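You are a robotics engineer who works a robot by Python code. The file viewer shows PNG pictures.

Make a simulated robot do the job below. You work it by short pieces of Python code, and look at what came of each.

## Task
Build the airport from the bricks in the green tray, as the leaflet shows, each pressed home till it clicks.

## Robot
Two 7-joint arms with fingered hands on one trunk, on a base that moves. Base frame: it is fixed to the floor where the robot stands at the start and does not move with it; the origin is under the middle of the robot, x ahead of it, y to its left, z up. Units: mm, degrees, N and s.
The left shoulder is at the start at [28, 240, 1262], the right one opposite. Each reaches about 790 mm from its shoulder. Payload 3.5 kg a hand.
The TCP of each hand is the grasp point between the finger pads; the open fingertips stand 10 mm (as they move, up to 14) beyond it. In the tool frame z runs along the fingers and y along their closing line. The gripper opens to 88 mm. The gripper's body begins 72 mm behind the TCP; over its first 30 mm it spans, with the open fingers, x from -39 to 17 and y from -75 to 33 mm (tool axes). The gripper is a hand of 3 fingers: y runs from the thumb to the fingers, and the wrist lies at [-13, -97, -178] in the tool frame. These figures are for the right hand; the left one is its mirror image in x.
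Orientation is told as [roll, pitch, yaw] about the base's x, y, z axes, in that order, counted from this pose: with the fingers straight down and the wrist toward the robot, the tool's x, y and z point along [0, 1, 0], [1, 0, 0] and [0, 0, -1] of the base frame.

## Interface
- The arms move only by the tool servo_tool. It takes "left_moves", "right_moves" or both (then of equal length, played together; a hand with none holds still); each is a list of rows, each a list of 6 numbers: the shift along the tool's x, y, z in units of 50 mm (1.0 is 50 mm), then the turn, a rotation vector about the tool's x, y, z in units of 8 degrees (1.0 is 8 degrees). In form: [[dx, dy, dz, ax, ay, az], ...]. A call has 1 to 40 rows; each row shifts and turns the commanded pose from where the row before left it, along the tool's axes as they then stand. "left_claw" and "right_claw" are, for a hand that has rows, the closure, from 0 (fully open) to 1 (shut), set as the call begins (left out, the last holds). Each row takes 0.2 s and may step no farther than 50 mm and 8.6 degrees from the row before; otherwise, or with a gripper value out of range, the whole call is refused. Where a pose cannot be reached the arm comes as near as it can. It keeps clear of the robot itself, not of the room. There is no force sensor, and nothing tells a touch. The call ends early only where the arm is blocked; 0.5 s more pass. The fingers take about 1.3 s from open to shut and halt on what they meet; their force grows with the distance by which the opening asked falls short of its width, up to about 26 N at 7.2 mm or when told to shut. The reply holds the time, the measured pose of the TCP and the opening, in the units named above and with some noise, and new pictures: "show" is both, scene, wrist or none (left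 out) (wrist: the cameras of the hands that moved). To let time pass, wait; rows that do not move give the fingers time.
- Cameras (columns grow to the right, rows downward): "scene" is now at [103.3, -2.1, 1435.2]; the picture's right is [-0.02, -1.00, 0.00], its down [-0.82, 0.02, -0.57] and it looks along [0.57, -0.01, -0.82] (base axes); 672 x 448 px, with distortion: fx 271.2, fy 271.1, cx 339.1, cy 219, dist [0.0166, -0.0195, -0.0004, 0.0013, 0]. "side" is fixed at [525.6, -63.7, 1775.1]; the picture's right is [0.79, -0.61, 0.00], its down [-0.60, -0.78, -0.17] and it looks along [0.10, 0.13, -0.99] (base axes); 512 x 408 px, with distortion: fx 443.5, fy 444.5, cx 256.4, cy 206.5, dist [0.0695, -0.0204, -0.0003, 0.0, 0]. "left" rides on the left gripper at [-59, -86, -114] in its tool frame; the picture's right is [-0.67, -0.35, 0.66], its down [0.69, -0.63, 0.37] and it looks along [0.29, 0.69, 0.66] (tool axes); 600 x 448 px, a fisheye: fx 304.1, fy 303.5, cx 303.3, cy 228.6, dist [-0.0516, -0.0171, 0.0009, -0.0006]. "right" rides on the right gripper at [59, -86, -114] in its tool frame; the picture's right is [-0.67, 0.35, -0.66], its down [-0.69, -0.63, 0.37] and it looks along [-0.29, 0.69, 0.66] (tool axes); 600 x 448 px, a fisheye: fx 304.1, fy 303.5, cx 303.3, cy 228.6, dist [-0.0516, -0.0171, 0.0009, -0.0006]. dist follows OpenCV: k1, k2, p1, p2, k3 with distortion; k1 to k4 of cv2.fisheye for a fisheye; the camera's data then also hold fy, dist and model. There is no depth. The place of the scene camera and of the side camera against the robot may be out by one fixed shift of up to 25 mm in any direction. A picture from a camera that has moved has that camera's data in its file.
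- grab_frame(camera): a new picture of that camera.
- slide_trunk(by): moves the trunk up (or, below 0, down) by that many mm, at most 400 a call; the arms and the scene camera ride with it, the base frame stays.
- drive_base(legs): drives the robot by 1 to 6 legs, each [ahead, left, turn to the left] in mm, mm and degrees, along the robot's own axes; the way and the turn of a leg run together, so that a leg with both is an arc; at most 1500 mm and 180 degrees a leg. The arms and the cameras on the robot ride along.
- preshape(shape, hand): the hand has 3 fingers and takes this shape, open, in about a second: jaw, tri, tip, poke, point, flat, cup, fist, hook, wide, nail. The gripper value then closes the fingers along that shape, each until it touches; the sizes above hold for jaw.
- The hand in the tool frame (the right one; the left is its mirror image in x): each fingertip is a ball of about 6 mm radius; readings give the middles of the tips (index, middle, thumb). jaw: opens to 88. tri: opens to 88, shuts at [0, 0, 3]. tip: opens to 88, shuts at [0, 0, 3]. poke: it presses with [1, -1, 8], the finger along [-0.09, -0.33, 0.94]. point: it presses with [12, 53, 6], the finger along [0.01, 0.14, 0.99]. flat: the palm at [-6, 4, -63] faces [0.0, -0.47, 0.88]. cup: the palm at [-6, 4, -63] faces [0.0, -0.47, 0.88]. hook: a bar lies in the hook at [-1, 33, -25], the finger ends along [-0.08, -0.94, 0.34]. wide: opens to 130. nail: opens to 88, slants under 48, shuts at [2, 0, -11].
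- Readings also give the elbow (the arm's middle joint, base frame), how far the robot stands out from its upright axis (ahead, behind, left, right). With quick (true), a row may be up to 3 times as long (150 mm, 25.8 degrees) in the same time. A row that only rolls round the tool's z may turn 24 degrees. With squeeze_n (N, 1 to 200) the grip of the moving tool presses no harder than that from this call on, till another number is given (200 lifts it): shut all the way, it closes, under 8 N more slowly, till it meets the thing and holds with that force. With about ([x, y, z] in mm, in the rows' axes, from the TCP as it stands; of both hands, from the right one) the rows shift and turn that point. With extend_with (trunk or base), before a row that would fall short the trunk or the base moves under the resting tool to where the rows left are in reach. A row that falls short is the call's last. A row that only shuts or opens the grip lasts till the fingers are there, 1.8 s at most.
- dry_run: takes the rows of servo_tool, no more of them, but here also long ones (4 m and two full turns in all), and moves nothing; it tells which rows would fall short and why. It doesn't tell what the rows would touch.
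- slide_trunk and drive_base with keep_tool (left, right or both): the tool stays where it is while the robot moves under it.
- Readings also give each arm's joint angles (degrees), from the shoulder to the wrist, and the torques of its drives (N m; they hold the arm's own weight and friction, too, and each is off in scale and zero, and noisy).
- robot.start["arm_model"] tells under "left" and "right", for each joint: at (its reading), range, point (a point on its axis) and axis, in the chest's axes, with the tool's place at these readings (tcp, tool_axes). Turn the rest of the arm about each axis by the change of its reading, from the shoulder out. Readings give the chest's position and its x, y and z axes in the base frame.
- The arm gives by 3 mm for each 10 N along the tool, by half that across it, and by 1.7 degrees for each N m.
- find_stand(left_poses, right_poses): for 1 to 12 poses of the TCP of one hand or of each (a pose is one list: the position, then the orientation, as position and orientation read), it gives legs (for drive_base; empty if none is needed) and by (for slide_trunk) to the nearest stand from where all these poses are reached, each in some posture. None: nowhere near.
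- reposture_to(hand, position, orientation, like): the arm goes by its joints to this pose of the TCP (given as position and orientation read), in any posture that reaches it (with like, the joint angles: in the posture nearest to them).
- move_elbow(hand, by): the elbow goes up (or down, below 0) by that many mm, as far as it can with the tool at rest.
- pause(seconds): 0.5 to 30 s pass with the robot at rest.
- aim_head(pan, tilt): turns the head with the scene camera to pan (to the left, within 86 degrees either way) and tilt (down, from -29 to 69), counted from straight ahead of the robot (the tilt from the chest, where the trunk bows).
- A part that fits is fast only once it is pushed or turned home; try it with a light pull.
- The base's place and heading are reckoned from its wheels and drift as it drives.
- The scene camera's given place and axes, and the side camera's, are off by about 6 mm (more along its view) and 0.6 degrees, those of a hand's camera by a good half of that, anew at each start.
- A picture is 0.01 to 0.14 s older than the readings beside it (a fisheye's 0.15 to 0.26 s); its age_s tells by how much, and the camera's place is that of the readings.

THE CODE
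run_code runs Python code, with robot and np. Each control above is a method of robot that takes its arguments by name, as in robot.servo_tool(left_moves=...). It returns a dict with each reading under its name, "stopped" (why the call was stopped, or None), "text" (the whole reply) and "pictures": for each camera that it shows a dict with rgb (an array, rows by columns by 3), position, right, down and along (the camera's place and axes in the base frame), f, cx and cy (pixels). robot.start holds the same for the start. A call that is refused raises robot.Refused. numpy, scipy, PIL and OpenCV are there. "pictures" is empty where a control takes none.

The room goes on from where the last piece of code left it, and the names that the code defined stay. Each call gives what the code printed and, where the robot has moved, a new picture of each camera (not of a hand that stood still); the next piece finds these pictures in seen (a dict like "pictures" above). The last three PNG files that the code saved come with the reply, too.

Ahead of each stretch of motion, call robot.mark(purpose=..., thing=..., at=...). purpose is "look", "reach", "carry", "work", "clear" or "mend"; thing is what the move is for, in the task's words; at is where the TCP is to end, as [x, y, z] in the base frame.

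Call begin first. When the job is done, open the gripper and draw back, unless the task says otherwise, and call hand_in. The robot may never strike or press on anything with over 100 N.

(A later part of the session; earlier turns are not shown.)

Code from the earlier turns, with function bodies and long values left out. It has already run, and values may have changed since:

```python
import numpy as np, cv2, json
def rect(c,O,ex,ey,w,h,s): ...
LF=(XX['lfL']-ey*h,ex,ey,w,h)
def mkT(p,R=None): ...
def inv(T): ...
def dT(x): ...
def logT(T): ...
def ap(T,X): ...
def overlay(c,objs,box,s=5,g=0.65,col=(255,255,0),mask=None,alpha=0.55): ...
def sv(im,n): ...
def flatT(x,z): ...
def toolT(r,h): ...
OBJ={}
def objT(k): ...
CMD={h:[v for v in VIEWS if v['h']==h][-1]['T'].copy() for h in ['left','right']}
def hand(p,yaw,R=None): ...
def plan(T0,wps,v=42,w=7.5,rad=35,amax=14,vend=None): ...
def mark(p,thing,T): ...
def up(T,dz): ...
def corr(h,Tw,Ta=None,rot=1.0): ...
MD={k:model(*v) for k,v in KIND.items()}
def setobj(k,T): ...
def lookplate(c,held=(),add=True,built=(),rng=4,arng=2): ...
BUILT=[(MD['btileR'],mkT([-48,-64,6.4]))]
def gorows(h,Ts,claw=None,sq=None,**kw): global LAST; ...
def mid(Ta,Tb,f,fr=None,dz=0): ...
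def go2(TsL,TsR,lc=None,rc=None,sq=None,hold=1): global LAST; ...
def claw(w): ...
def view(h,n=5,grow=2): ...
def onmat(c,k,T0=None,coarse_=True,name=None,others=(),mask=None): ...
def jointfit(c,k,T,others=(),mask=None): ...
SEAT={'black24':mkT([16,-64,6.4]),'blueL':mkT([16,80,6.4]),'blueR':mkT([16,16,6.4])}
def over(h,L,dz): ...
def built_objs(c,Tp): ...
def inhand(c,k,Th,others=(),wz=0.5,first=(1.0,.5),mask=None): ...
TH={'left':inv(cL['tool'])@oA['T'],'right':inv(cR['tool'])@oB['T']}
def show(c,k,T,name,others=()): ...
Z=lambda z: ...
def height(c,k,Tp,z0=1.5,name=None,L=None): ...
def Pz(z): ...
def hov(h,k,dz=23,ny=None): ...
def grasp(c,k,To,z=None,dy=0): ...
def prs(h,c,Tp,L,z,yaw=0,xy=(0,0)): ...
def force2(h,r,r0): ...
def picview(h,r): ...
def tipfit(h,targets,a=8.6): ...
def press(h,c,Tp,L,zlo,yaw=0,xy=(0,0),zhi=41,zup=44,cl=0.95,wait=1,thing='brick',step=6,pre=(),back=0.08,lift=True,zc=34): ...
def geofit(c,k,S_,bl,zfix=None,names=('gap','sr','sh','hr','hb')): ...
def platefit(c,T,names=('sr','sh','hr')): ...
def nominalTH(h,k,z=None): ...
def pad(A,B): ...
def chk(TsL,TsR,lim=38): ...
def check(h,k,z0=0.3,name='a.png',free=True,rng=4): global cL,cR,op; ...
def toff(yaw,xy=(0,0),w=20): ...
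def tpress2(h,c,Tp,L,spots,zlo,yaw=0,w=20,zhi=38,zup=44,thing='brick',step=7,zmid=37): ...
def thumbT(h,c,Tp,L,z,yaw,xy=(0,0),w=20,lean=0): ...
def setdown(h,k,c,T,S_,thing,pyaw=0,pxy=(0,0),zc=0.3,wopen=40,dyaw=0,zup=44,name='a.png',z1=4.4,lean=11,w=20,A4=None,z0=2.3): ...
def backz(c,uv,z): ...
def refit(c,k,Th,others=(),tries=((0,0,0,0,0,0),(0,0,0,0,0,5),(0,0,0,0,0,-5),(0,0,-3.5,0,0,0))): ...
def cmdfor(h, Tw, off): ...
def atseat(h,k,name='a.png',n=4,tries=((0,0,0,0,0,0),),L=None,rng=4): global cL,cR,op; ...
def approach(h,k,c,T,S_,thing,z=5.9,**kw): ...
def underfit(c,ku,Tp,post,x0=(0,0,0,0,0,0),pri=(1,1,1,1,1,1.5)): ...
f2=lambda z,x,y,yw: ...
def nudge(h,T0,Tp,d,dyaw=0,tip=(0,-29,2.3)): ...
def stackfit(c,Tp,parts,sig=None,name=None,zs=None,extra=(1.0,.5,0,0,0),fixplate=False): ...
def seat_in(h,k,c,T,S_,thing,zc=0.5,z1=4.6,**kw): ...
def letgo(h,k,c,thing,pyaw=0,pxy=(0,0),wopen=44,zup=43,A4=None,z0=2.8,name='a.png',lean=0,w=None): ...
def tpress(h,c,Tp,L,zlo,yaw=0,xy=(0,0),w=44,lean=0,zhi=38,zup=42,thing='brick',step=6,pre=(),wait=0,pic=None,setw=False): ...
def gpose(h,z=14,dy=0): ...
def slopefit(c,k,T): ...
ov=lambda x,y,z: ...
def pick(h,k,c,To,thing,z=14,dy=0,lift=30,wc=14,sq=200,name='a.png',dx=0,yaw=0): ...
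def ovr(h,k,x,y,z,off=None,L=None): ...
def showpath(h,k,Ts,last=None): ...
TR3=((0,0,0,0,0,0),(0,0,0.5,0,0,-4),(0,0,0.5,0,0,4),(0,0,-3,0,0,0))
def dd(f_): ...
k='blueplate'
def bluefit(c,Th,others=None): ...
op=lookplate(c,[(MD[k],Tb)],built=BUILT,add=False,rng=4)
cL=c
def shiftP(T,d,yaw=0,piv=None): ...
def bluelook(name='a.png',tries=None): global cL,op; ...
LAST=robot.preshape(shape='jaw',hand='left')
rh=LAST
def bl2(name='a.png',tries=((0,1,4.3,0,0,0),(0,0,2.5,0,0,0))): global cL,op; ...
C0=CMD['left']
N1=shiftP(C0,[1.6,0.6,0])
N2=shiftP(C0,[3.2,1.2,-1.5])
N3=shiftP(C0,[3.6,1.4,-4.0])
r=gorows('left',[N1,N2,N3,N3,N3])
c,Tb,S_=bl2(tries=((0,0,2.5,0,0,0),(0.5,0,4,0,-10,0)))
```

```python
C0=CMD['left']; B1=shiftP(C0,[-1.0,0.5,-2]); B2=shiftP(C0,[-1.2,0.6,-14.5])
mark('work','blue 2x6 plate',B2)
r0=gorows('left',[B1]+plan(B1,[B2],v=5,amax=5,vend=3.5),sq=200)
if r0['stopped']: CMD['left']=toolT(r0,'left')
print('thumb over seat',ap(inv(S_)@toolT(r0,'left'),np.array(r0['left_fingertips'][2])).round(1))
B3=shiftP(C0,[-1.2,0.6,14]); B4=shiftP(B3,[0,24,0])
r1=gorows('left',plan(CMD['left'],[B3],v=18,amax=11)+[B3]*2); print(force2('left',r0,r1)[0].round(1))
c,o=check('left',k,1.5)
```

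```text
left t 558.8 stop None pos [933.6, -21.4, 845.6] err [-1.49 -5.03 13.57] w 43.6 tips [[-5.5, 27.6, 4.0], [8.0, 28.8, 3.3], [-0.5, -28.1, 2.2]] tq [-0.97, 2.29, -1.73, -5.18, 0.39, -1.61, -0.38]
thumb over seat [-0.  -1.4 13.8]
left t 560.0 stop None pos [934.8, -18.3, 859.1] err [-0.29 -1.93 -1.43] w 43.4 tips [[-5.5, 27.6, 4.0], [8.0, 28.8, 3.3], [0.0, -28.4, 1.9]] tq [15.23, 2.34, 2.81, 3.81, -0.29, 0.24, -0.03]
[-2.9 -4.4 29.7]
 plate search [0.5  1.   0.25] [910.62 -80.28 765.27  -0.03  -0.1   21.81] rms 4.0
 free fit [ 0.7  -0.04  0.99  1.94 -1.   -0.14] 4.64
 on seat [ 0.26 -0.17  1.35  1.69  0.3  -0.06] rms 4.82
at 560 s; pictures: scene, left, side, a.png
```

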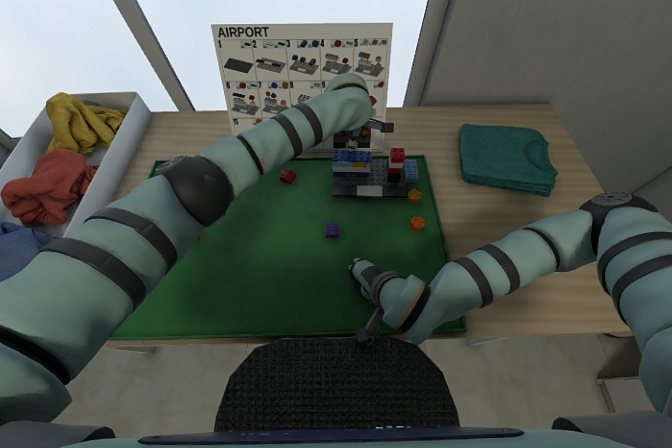

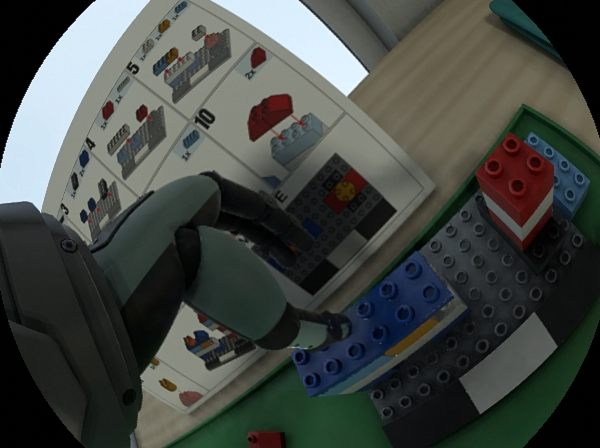

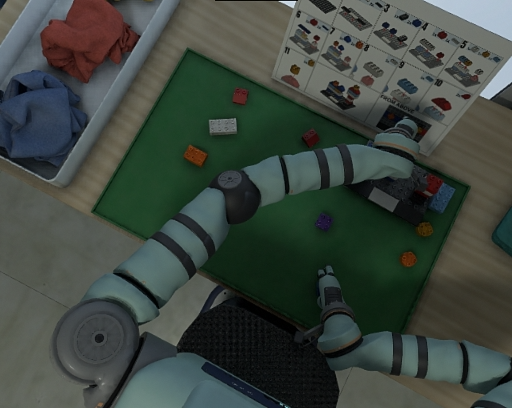

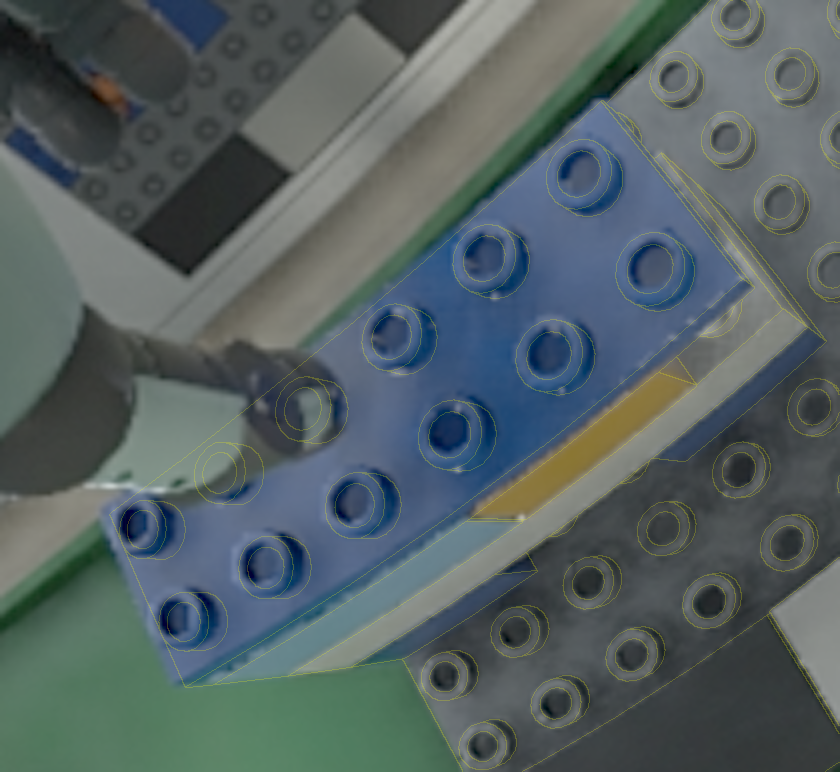

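```python
r0,r1=tpress('left',c,op['T'],SEAT[k],-1.5,0,(0.5,32),zhi=27,zup=29,thing='blue 2x6 plate')
c,o=check('left',k,0.5)
```

```text
left t 562.1 stop None pos [922.4, 9.6, 845.0] err [-0.59 -3.26 15.36] w 44.2 tips [[-5.5, 27.6, 4.0], [8.0, 28.8, 3.3], [1.9, -29.1, 1.9]] tq [-3.09, -1.57, -2.7, -4.32, 1.2, -1.04, -0.26]
left t 563.4 stop None pos [922.5, 12.0, 859.0] err [-0.49 -0.86 -1.14] w 43.5 tips [[-5.5, 27.6, 4.0], [8.0, 28.8, 3.3], [0.9, -28.6, 3.2]] tq [15.03, 3.35, 2.84, 4.5, -0.28, 0.12, 0.05]
 press force [-3.4  0.5 34.5] thumb over seat [-0.7 32.9 14.4]
 plate search [-0.5   0.5   0.25] [910.28 -79.92 765.67  -0.07   0.03  21.66] rms 4.06
 free fit [ 0.57 -0.18  0.23 -0.66 -1.32 -0.23] 4.49
 on seat [ 0.22 -0.2   0.7  -0.71 -0.5  -0.15] rms 4.62
at 563 s; pictures: scene, left, side, a.png
```

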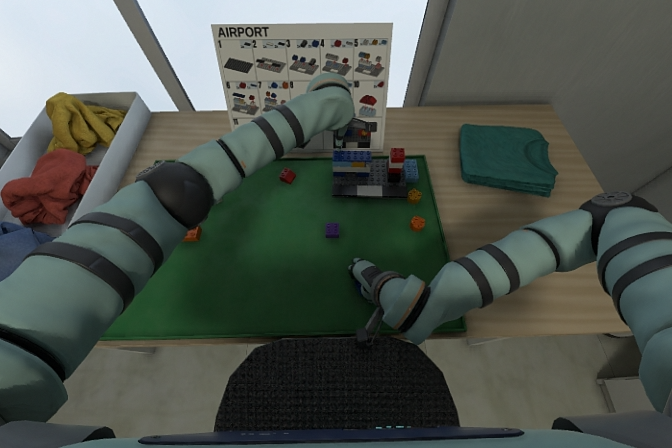

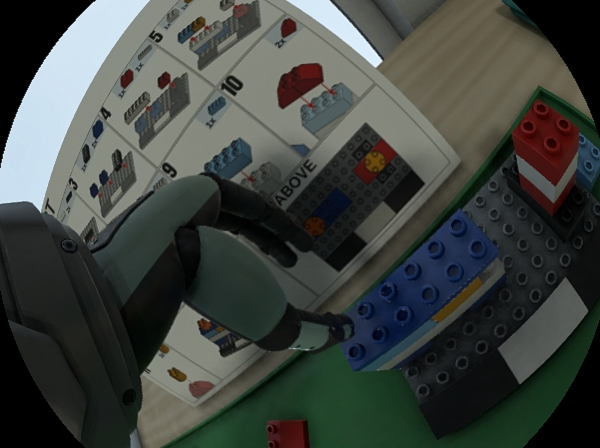

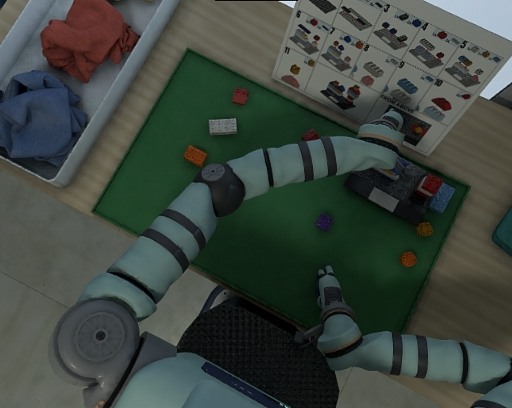

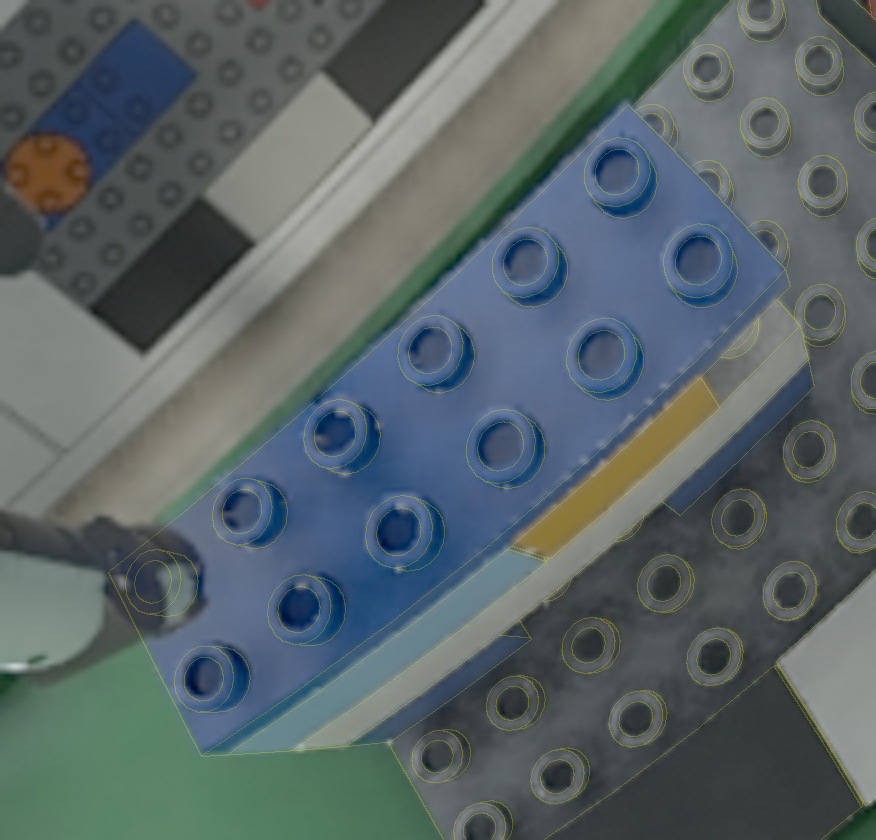

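```python
r0,r1=tpress('left',c,op['T'],SEAT[k],-2.0,0,(1.0,-15),zhi=25,zup=29,thing='blue 2x6 plate')
c,o=check('left',k,0.3)
```

```text
left t 565.5 stop None pos [940.0, -33.7, 843.6] err [-0.57 -2.75 14.88] w 43.3 tips [[-5.5, 27.6, 4.0], [8.0, 28.8, 3.3], [-0.4, -26.5, 1.1]] tq [-6.1, -1.94, -2.39, -6.13, 1.2, -1.77, -0.39]
left t 567.2 stop None pos [940.5, -32.8, 858.1] err [-0.07 -1.85 -1.62] w 44.1 tips [[-5.5, 27.6, 4.0], [8.0, 28.8, 3.3], [-0.1, -29.0, 2.8]] tq [15.4, 2.11, 2.53, 3.61, -0.26, 0.31, -0.04]
 press force [ 0.6 -2.8 37.4] thumb over seat [  2.1 -16.5  13.4]
 plate search [ 0.   0.  -0.5] [909.62 -79.85 766.     0.01  -0.26  21.74] rms 4.04
 free fit [ 0.72 -0.16 -0.09 -0.03 -0.51 -0.12] 4.65
 on seat [ 0.3  -0.19  0.04 -0.01  1.18 -0.03] rms 5.06
at 567 s; pictures: scene, left, side, a.png
```

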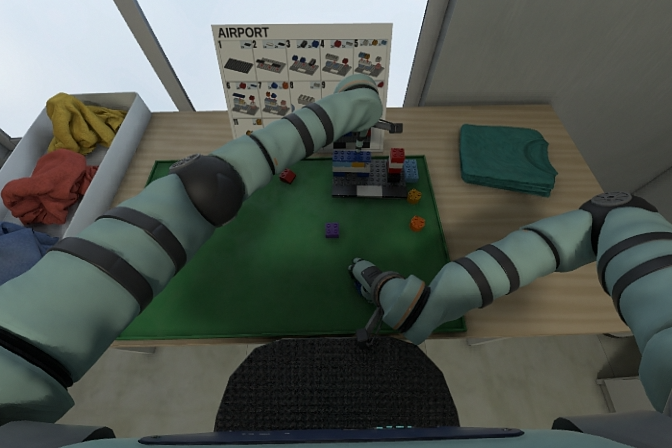

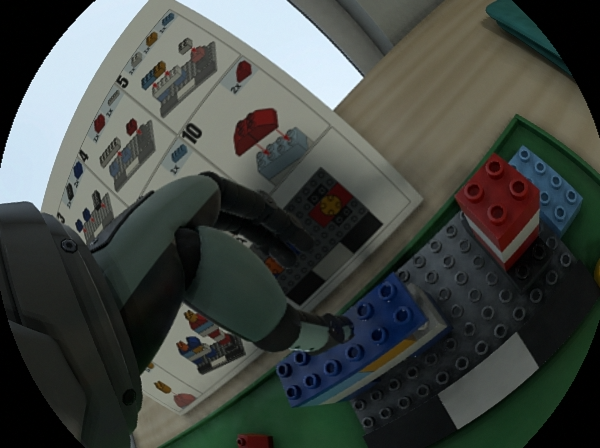

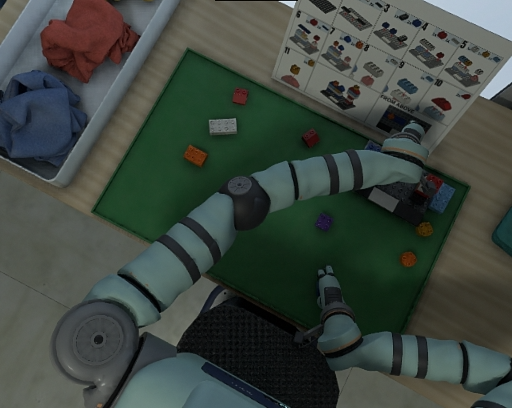

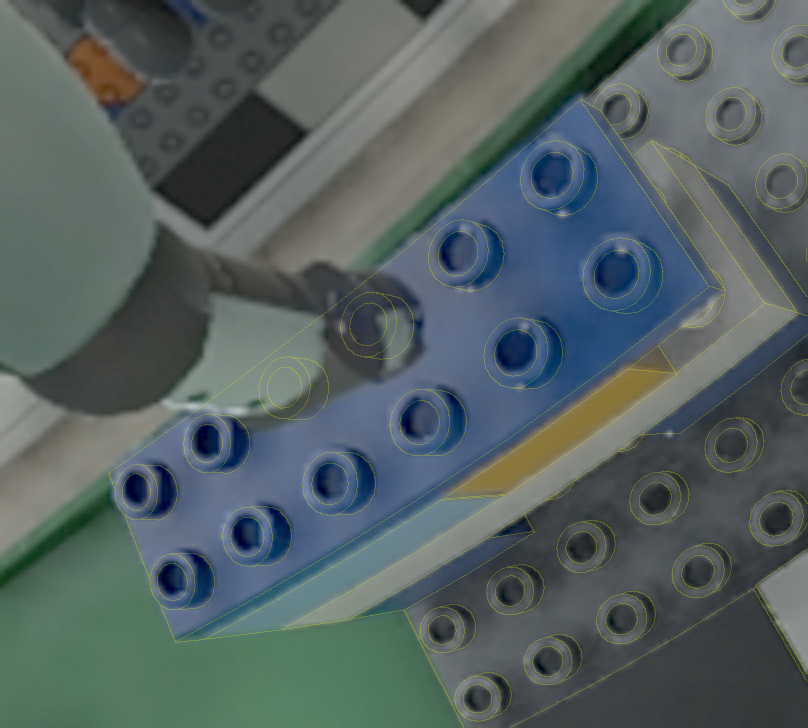

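```python
k='blueplate'
if not any(np.allclose(l,SEAT[k]) for m_,l in BUILT): BUILT.append((MD[k],SEAT[k]))
print(len(BUILT),LAST['time_s'],OBJ['plate'])
Tp=op['T']; c=cL
Lg=hand([16.3,30.5,60],0)
Gg=corr('left',Tp@Lg,Ta=c['tool'])
TsL=plan(CMD['left'],[up(Gg,31),Gg],rad=6,v=20,amax=9)
print([np.round(ap(inv(Tp)@T_,[0,0,0])).astype(int).tolist() for T_ in TsL])
Pn=flatT([872,-8,25.5],Tp[2,3]); Ge=corr('left',Pn@Lg,Ta=c['tool']); Ge[2,3]=Gg[2,3]+0.5
Ts2=plan(Gg,[Ge],v=16,amax=7)
print(chk(TsL+Ts2,[CMD['right']]))
print('slopeB rel new plate',logT(inv(Pn)@objT('slopeB'))[[0,1,5]])
```

```text
13 567.2 [909.62 -79.85  21.74]
[[41, 34, 93], [26, 33, 93], [17, 32, 83], [17, 32, 68], [17, 32, 62]]
clear [204. 191. 178. 171. 167. 168. 167. 165. 165. 165. 166. 167. 168.]
['every row is in reach', 'left fingertips at the last pose, as now bent (base frame): [[901.0, 34.0, 823.0], [895.0, 47.0, 824.0], [847.0, 14.0, 824.0]]', 'right fingertips at the last pose, as now bent (base frame): [[641.0, -145.0, 774.0], [652.0, -154.0, 774.0], [609.0, -192.0, 775.0]]']
left minz [84. 83. 73. 58. 52. 52. 52. 52. 52. 52. 52. 52. 52.]
right minz [1. 1. 1. 1. 1. 1. 1. 1. 1. 1. 1. 1. 1.]
True
slopeB rel new plate [ 12.26 133.72 -24.45]
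at 567 s; pictures: scene, side
```

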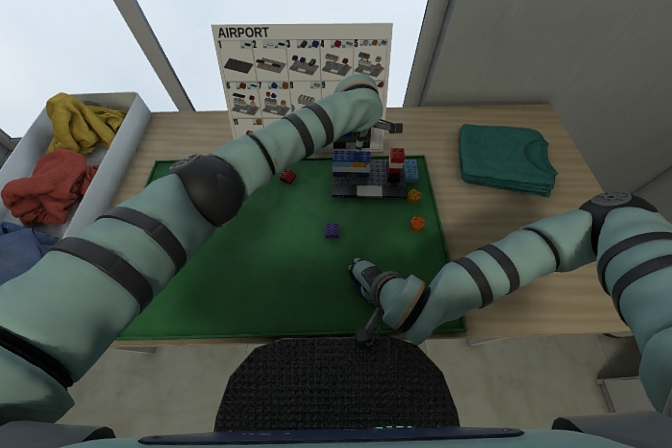

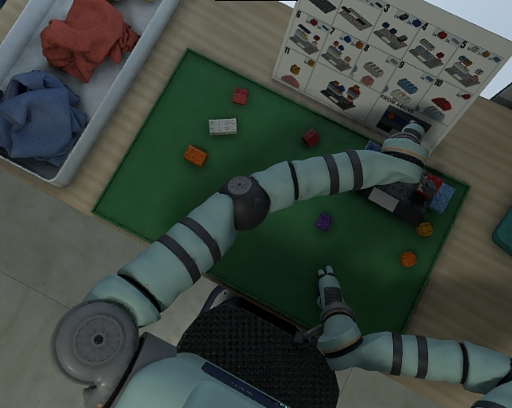

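```python
Pn=flatT([876,-13,25.5],Tp[2,3]); Ge=corr('left',Pn@Lg,Ta=c['tool']); Ge[2,3]=Gg[2,3]+0.5
Ts2=plan(Gg,[Ge],v=16,amax=7)
mark('mend','baseplate',Gg)
r=gorows('left',TsL+[Gg])
c=view('left',5,1); o_=stackfit(c,objT('plate'),['lb23','blueplate'],name='a.png')
print(ap(inv(objT('plate')@dT(o_['x'][:6]))@c['tool'],LAST['left_fingertips']).round(1))
```

```text
left t 568.8 stop None pos [911.4, -47.0, 826.2] err [-1.6  -3.23 -1.49] w 44.1 tips [[-5.5, 27.6, 4.0], [8.0, 28.8, 3.3], [-0.1, -29.0, 2.8]] tq [14.26, 1.28, 2.7, 4.34, -0.3, 0.17, -0.03]
 stack [-1.7  -1.51  0.58 -0.   -0.02  0.02] {'lb23': np.float64(0.39), 'blueplate': np.float64(-0.28)} sd [0.37 0.37] 3.67
[[ 44.4  25.7  55.2]
 [ 45.6  39.2  55.9]
 [-12.2  31.   56.4]]
at 569 s; pictures: scene, left, side, a.png
```

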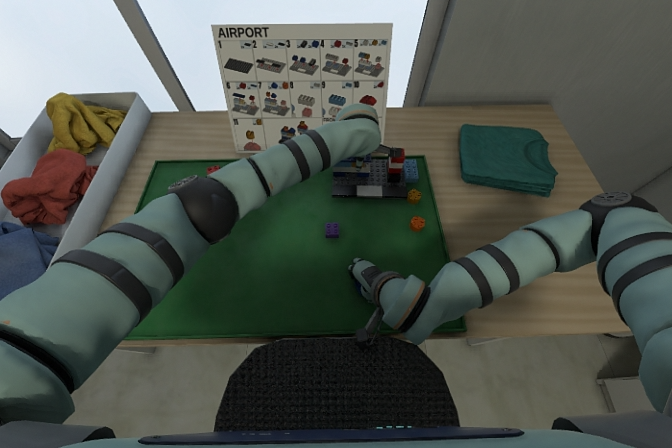

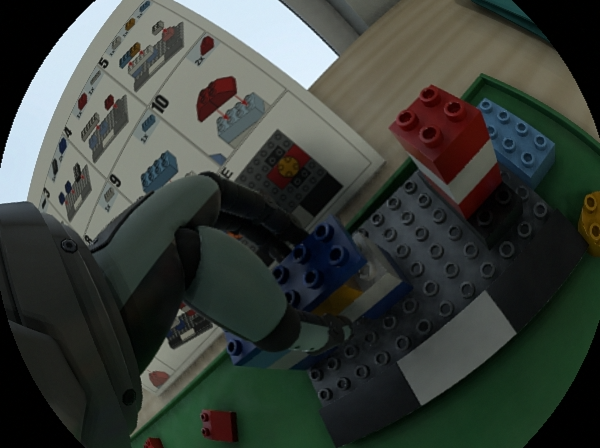

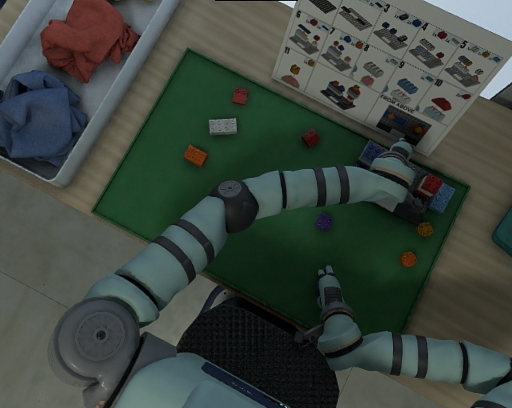

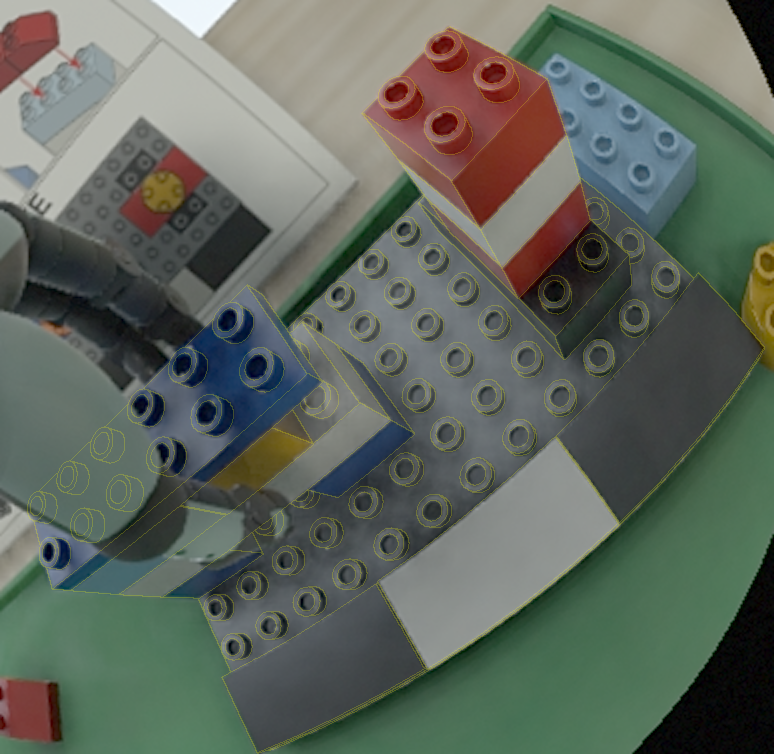

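```python
mark('mend','baseplate',Ge)
r=gorows('left',[Gg]*4+Ts2+[Ge]*2,claw=claw(22),sq=8)
c=view('left',5,1); setobj('plate',Pn)
op=lookplate(c,[],built=BUILT,add=False,rng=7,arng=4)
if op['rms']<6.5: setobj('plate',op['T'])
sv(overlay(c,built_objs(c,op['T']),(200,60,600,448),2,alpha=.25,g=0.6),'a.png'); cL=c
```

```text
left t 572.8 stop None pos [874.9, 21.6, 826.0] err [-2.48 -1.73 -2.19] w 27.1 tips [[-5.1, 18.8, 3.3], [9.7, 20.2, 3.6], [0.7, -20.2, 2.2]] tq [14.54, 2.34, 3.51, 4.65, -0.31, 0.24, 0.0]
 plate search [-1.5   1.    0.75] [874.15 -13.51 766.54   0.    -0.01  25.91] rms 4.16
at 573 s; pictures: scene, left, side, a.png
```

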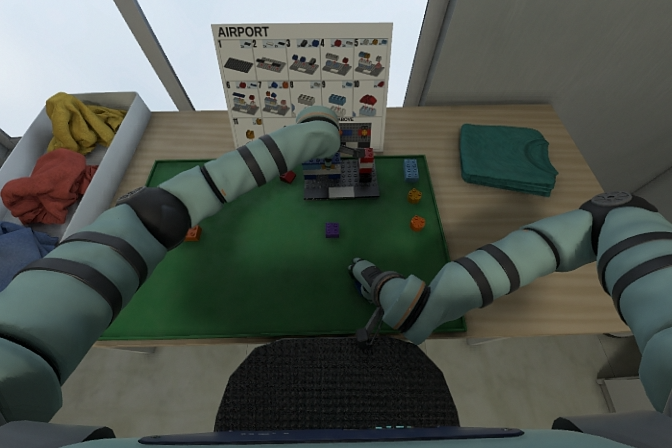

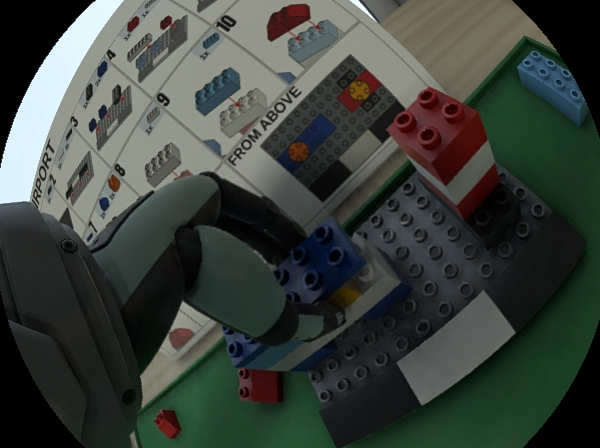

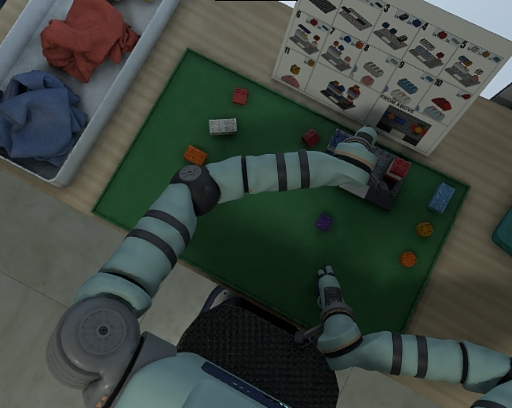

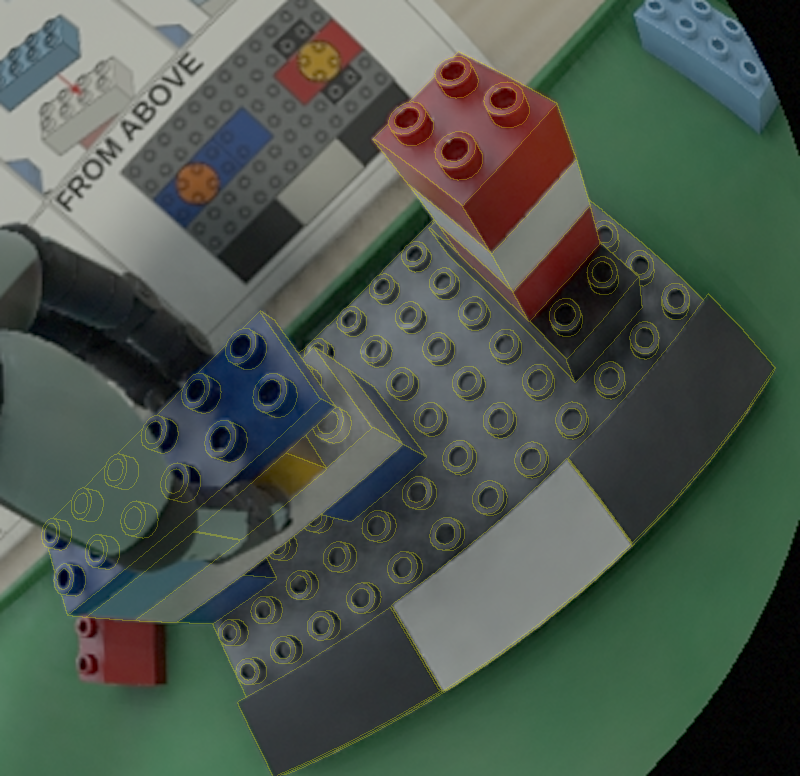

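```python
cr=view('right',6,1); oB=onmat(cr,'bslope',name='a.png',coarse_=False); cR=cr
print(logT(inv(oB['T'])@cr['tool']@inv(hand([0,0,0],0))))
im=rect(c,*LF,3.4); print(type(im))
sv((255*(np.clip(np.array(im,float),0,255)/255)**0.7).astype(np.uint8),'b.png') if not hasattr(im,'save') else im.save('b.png')
```

```text
bslope moved [-0.83  0.67  0.24] rms 2.6 tips rel part [ 30.   11.2   9.4  30.   -2.5   8.8 -27.1   6.1  11. ]
[ 1.49  6.25 13.43  0.2  -0.2   0.03]
<class 'numpy.ndarray'>
at 573 s; pictures: a.png, b.png
```

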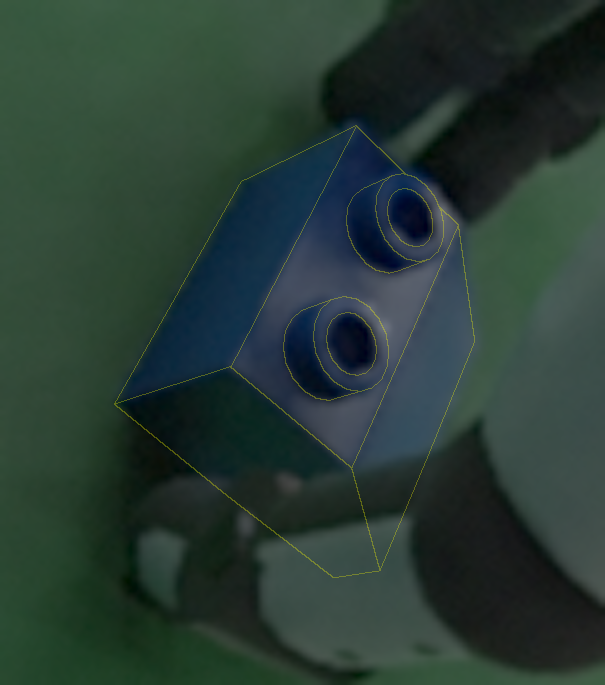

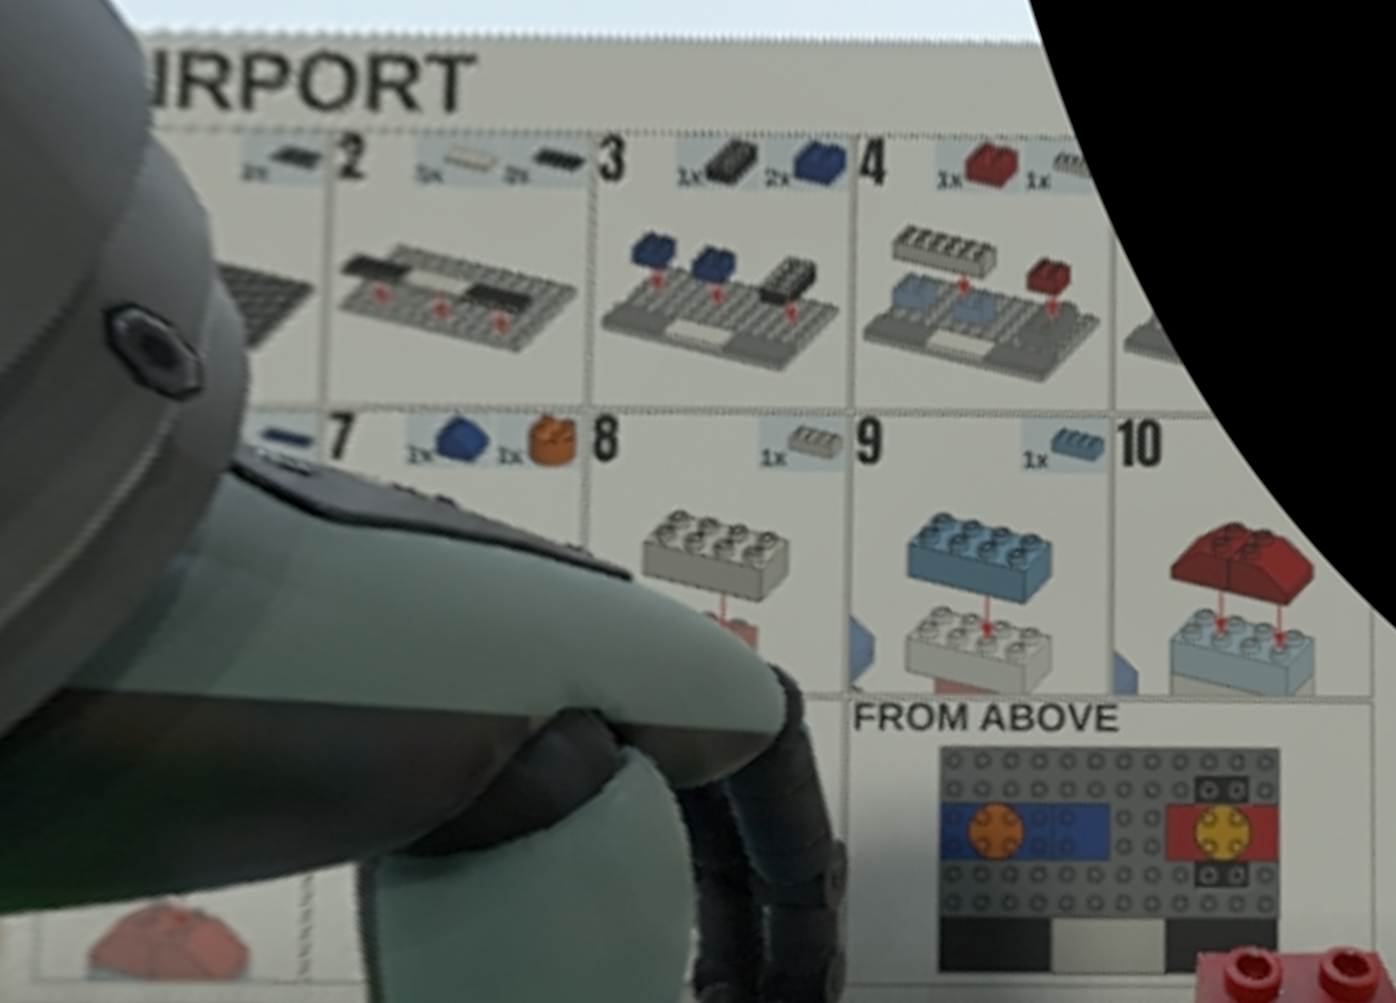

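```python
k='bslope'; To=oB['T']; setobj(k,To)
G_=To@gpose('right',13,3.5); Gr=corr('right',G_,Ta=cR['tool'])
HL=cmdfor('left',objT('w24')@gpose('left',14+23),(-0.5,-1.5,-3.5))
C0=CMD['left']; W1=up(C0,34); W2=mid(C0,HL,0.45); W2[2,3]=C0[2,3]+34; W3=mid(C0,HL,0.9); W3[2,3]=HL[2,3]+14
TsL=[C0,C0]+plan(C0,[W1,W2,W3,HL],rad=14)
print([np.round(ap(inv(objT('plate'))@T_,[0,0,0])).astype(int).tolist() for T_ in TsL])
TsR=[Gr]*5+plan(Gr,[up(Gr,30)],v=12,amax=6)
assert chk(TsL,TsR)
mark('reach','blue slope',Gr)
r=go2(TsL,TsR,lc=claw(44),rc=claw(14),sq=200,hold=2)
c=view('right',3,1); TH['right']=inv(G_)@To
Tb=refit(c,k,TH['right'],tries=((0,0,0,0,0,0),(0,0,1.5,0,0,0),(0,0,0.5,0,0,3),(0,0,-3,0,0,0))); TH['right']=inv(c['tool'])@Tb; show(c,k,Tb,'a.png')
cl=view('left',5,1); oW=onmat(cl,'w24',name='b.png'); cL=cl
```

```text
[[19, 32, 62], [19, 32, 62], [19, 32, 71], [18, 34, 90], [12, 62, 96], [3, 99, 96], [-5, 136, 96], [-14, 173, 95], [-22, 209, 84], [-31, 244, 74], [-39, 280, 63], [-46, 312, 53], [-51, 331, 44], [-53, 339, 40]]
clear [169. 169. 172. 180. 185. 190. 195. 200. 208. 222. 240. 260. 272. 278.]
['every row is in reach', 'left fingertips at the last pose, as now bent (base frame): [[694.0, 280.0, 801.0], [682.0, 289.0, 801.0], [668.0, 251.0, 802.0]]', 'right fingertips at the last pose, as now bent (base frame): [[641.0, -147.0, 804.0], [652.0, -156.0, 804.0], [609.0, -194.0, 805.0]]']
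left minz [52. 52. 61. 80. 86. 86. 87. 85. 75. 64. 54. 44. 35. 32.]
right minz [-0. -0. -0. -0. -0.  3. 11. 19. 27. 30. 30. 30. 30. 30.]
left t 576.9 stop None pos [680.5, 267.2, 802.1] err [ 2.02 -1.37 -4.46] w 42.2 elb [332.1, 254.9, 1006.9] q [35.7, 53.9, -41.0, 101.1, 49.8, -93.1, 106.6]
right t 576.9 stop None pos [627.9, -172.0, 809.4] err [-0.84 -2.7   3.92] w 20.3 elb [766.3, -462.9, 1044.1] q [61.8, 43.1, -95.8, 138.1, 40.3, -100.1, 122.1]
 refit [-0.3  -3.63  0.53 -1.76 -0.26  0.98] [np.float64(2.6), np.float64(2.6), np.float64(2.6), np.float64(5.0)] tips [ 17.4   8.8   9.8  17.9  -1.7   9.3 -20.2   4.3  11.1]
  w24 moved [-0.73 -1.64 -0.26] rms 4.4 tips rel part [ 30.4  -6.9  33.4  30.7   7.7  33.8 -26.1  -1.9  33. ]
at 577 s; pictures: scene, right, left, side, a.png, b.png
```

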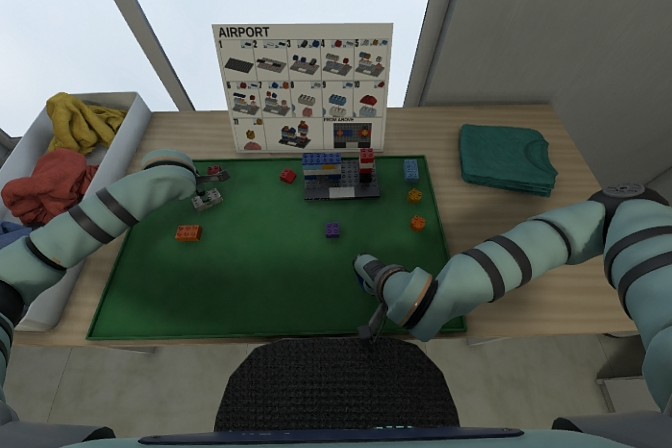

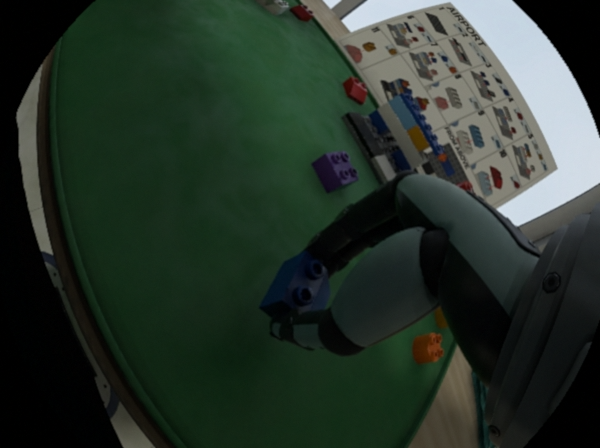

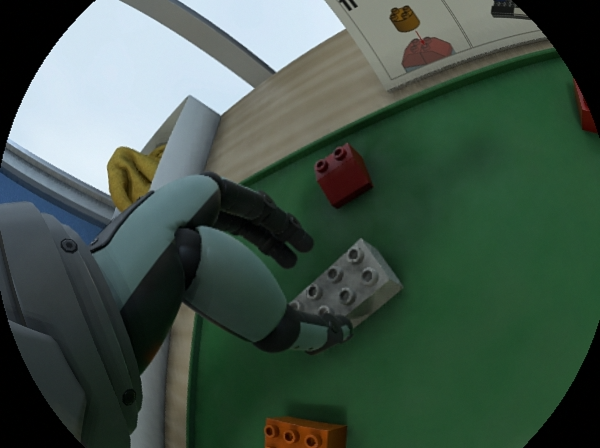

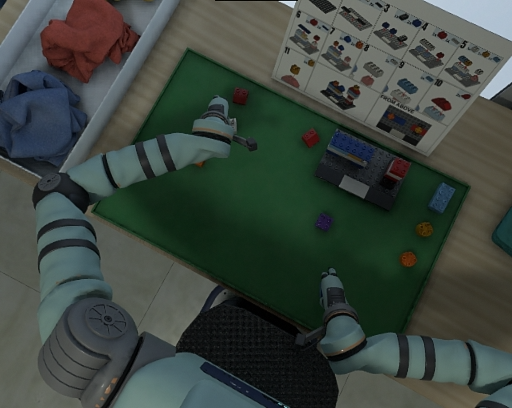

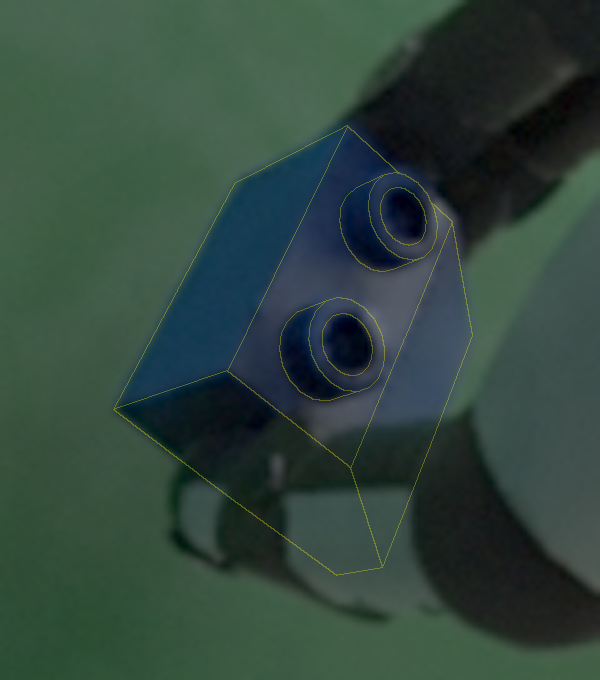

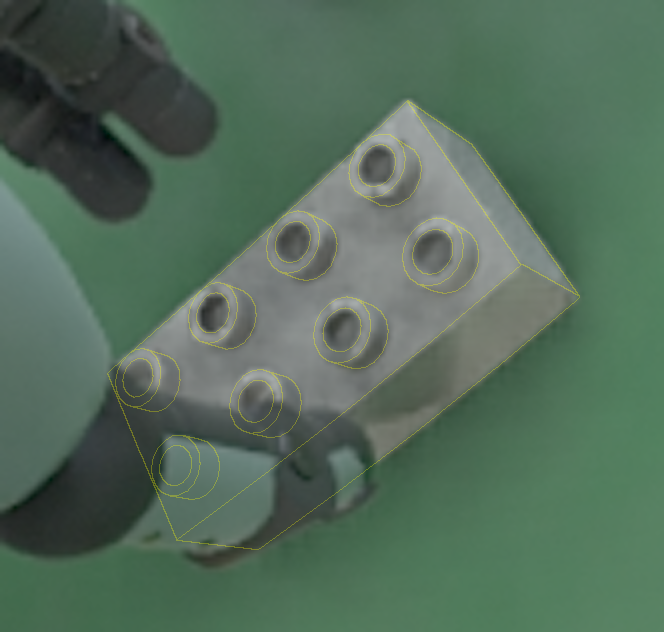

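```python
setobj('w24',oW['T']); print(LAST['right_fingertips'],logT(inv(TH['right'])@inv(hand([0,0,0],0))))
A=ovr('right',k,0,0,16); C0=CMD['right']
W1=mid(C0,A,0.12); W1[2,3]=C0[2,3]+22; W2=ovr('right',k,-62,-8,28); W3=ovr('right',k,-8,0,26)
TsR=plan(C0,[W1,W2,W3,A],rad=20,v=38,amax=11,vend=9); showpath('right',k,TsR)
assert chk([CMD['left']],TsR)
mark('carry','blue slope',A)
r=gorows('right',TsR+[A]*2)
c,T,S_=atseat('right',k,tries=TR3)
```

```text
[[0.8, 16.6, 2.9], [-9.7, 17.3, 3.1], [-4.3, -20.9, 1.6]] [ 0.8   8.24 12.73  1.76  0.26 -0.98]
[[-280, -40, 31], [-266, -37, 39], [-242, -33, 50], [-210, -26, 58], [-178, -20, 65], [-145, -13, 72], [-113, -6, 79], [-80, 1, 86], [-48, 7, 93], [-18, 12, 94], [3, 15, 92], [15, 16, 87], [18, 16, 83]]
clear [274. 264. 249. 231. 216. 207. 186. 163. 145. 137. 134. 133. 132.]
['every row is in reach', 'left fingertips at the last pose, as now bent (base frame): [[698.0, 287.0, 801.0], [686.0, 296.0, 801.0], [663.0, 243.0, 801.0]]', 'right fingertips at the last pose, as now bent (base frame): [[893.0, 24.0, 862.0], [898.0, 14.0, 862.0], [861.0, 3.0, 863.0]]']
left minz [32. 32. 32. 32. 32. 32. 32. 32. 32. 32. 32. 32. 32.]
right minz [33. 42. 53. 61. 68. 75. 82. 90. 96. 97. 95. 90. 86.]
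right t 580.7 stop None pos [878.5, 14.5, 865.4] err [-1.98 -2.43  4.01] w 20.1 tips [[8.0, 17.2, 3.0], [-11.3, 18.1, 3.5], [-0.7, -20.2, 1.7]] tq [14.72, 2.69, 2.15, 0.81, -0.2, -0.18, -0.02]
 plate search [ 0.5 -0.5  0.5] [874.79 -13.86 766.2    0.03  -0.22  26.03] rms 3.04
 refit [-9.23  9.39  9.85  9.24  6.27 -5.18] [np.float64(6.1), np.float64(5.4), np.float64(6.5), np.float64(6.1)] tips [ 26.5   9.2   1.7  28.8  -9.8   3.9 -10.1  -2.2   0.4]
 rel seat [-9.37  9.67 25.16  9.48  6.42 -5.09] | by hold [-0.76  0.83 16.15  0.25  0.13  0.09]
at 581 s; pictures: scene, right, side, a.png
```

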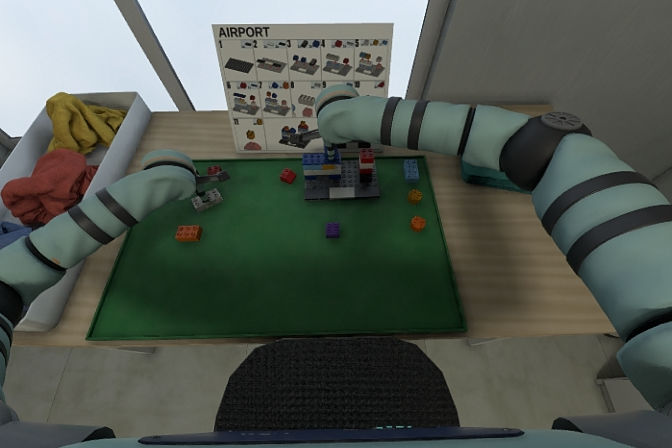

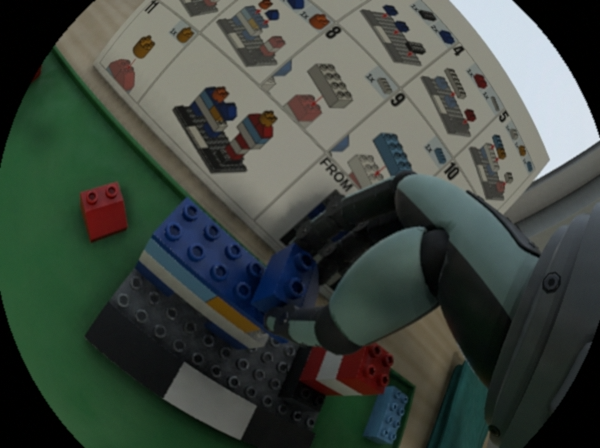

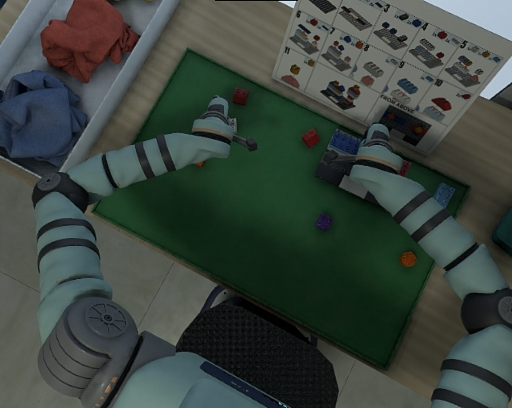

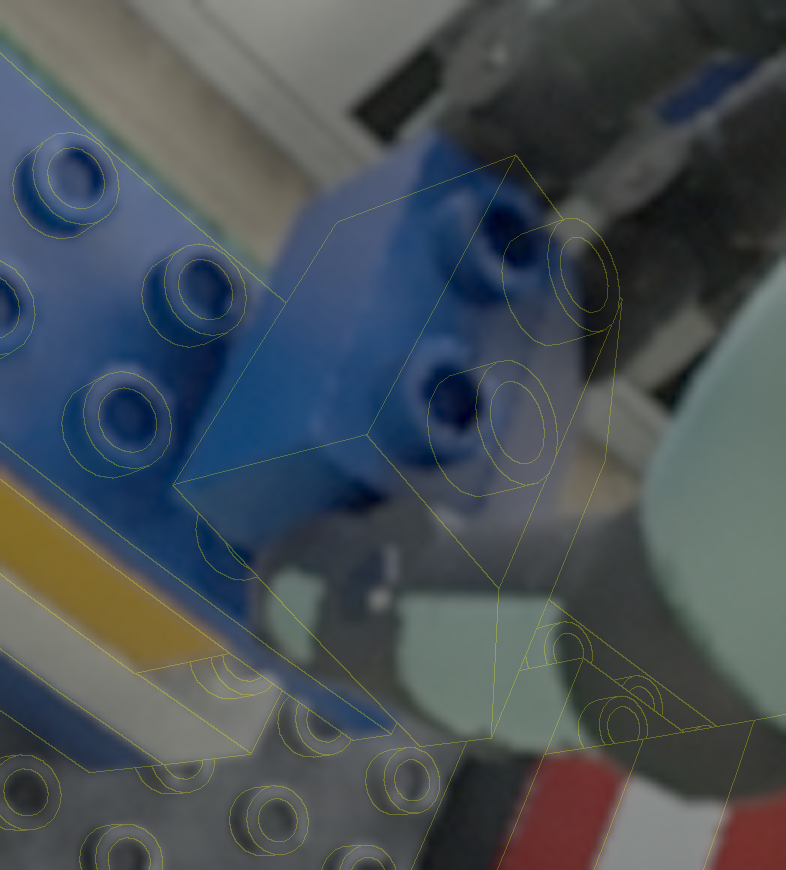

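```python
TH['right']=inv(G_)@To@mkT([0,-1,0])
mark('carry','blue slope',A)
r=gorows('right',[A]*3,sq=6)
c,T,S_=atseat('right',k,tries=((0,0,0,0,0,0),(0,-2.5,0,0,0,0),(0,0,0,0,0,6),(0,0,0,0,0,-6)))
```

```text
right t 581.8 stop None pos [878.5, 14.6, 865.4] err [-1.98 -2.33  4.01] w 21.2 tips [[4.5, 17.3, 3.7], [-9.4, 16.8, 2.8], [0.9, -21.9, 2.2]] tq [14.81, 2.63, 2.2, 0.82, -0.21, -0.14, -0.05]
 plate search [0.5  0.5  0.75] [874.89 -13.66 766.33   0.43  -0.51  26.1 ] rms 3.01
 refit [ -0.3    3.01  13.2  -12.86 -14.08   3.44] [np.float64(5.3), np.float64(6.0), np.float64(5.1), np.float64(5.0)] tips [ 17.1   7.6  -6.5  15.6  -6.1  -8.5 -20.9   5.    3.8]
 rel seat [  0.57   6.02  27.8  -11.27 -13.24   2.35] | by hold [-0.01  3.9  15.38  1.69  0.77 -0.97]
at 582 s; pictures: scene, side, a.png
```

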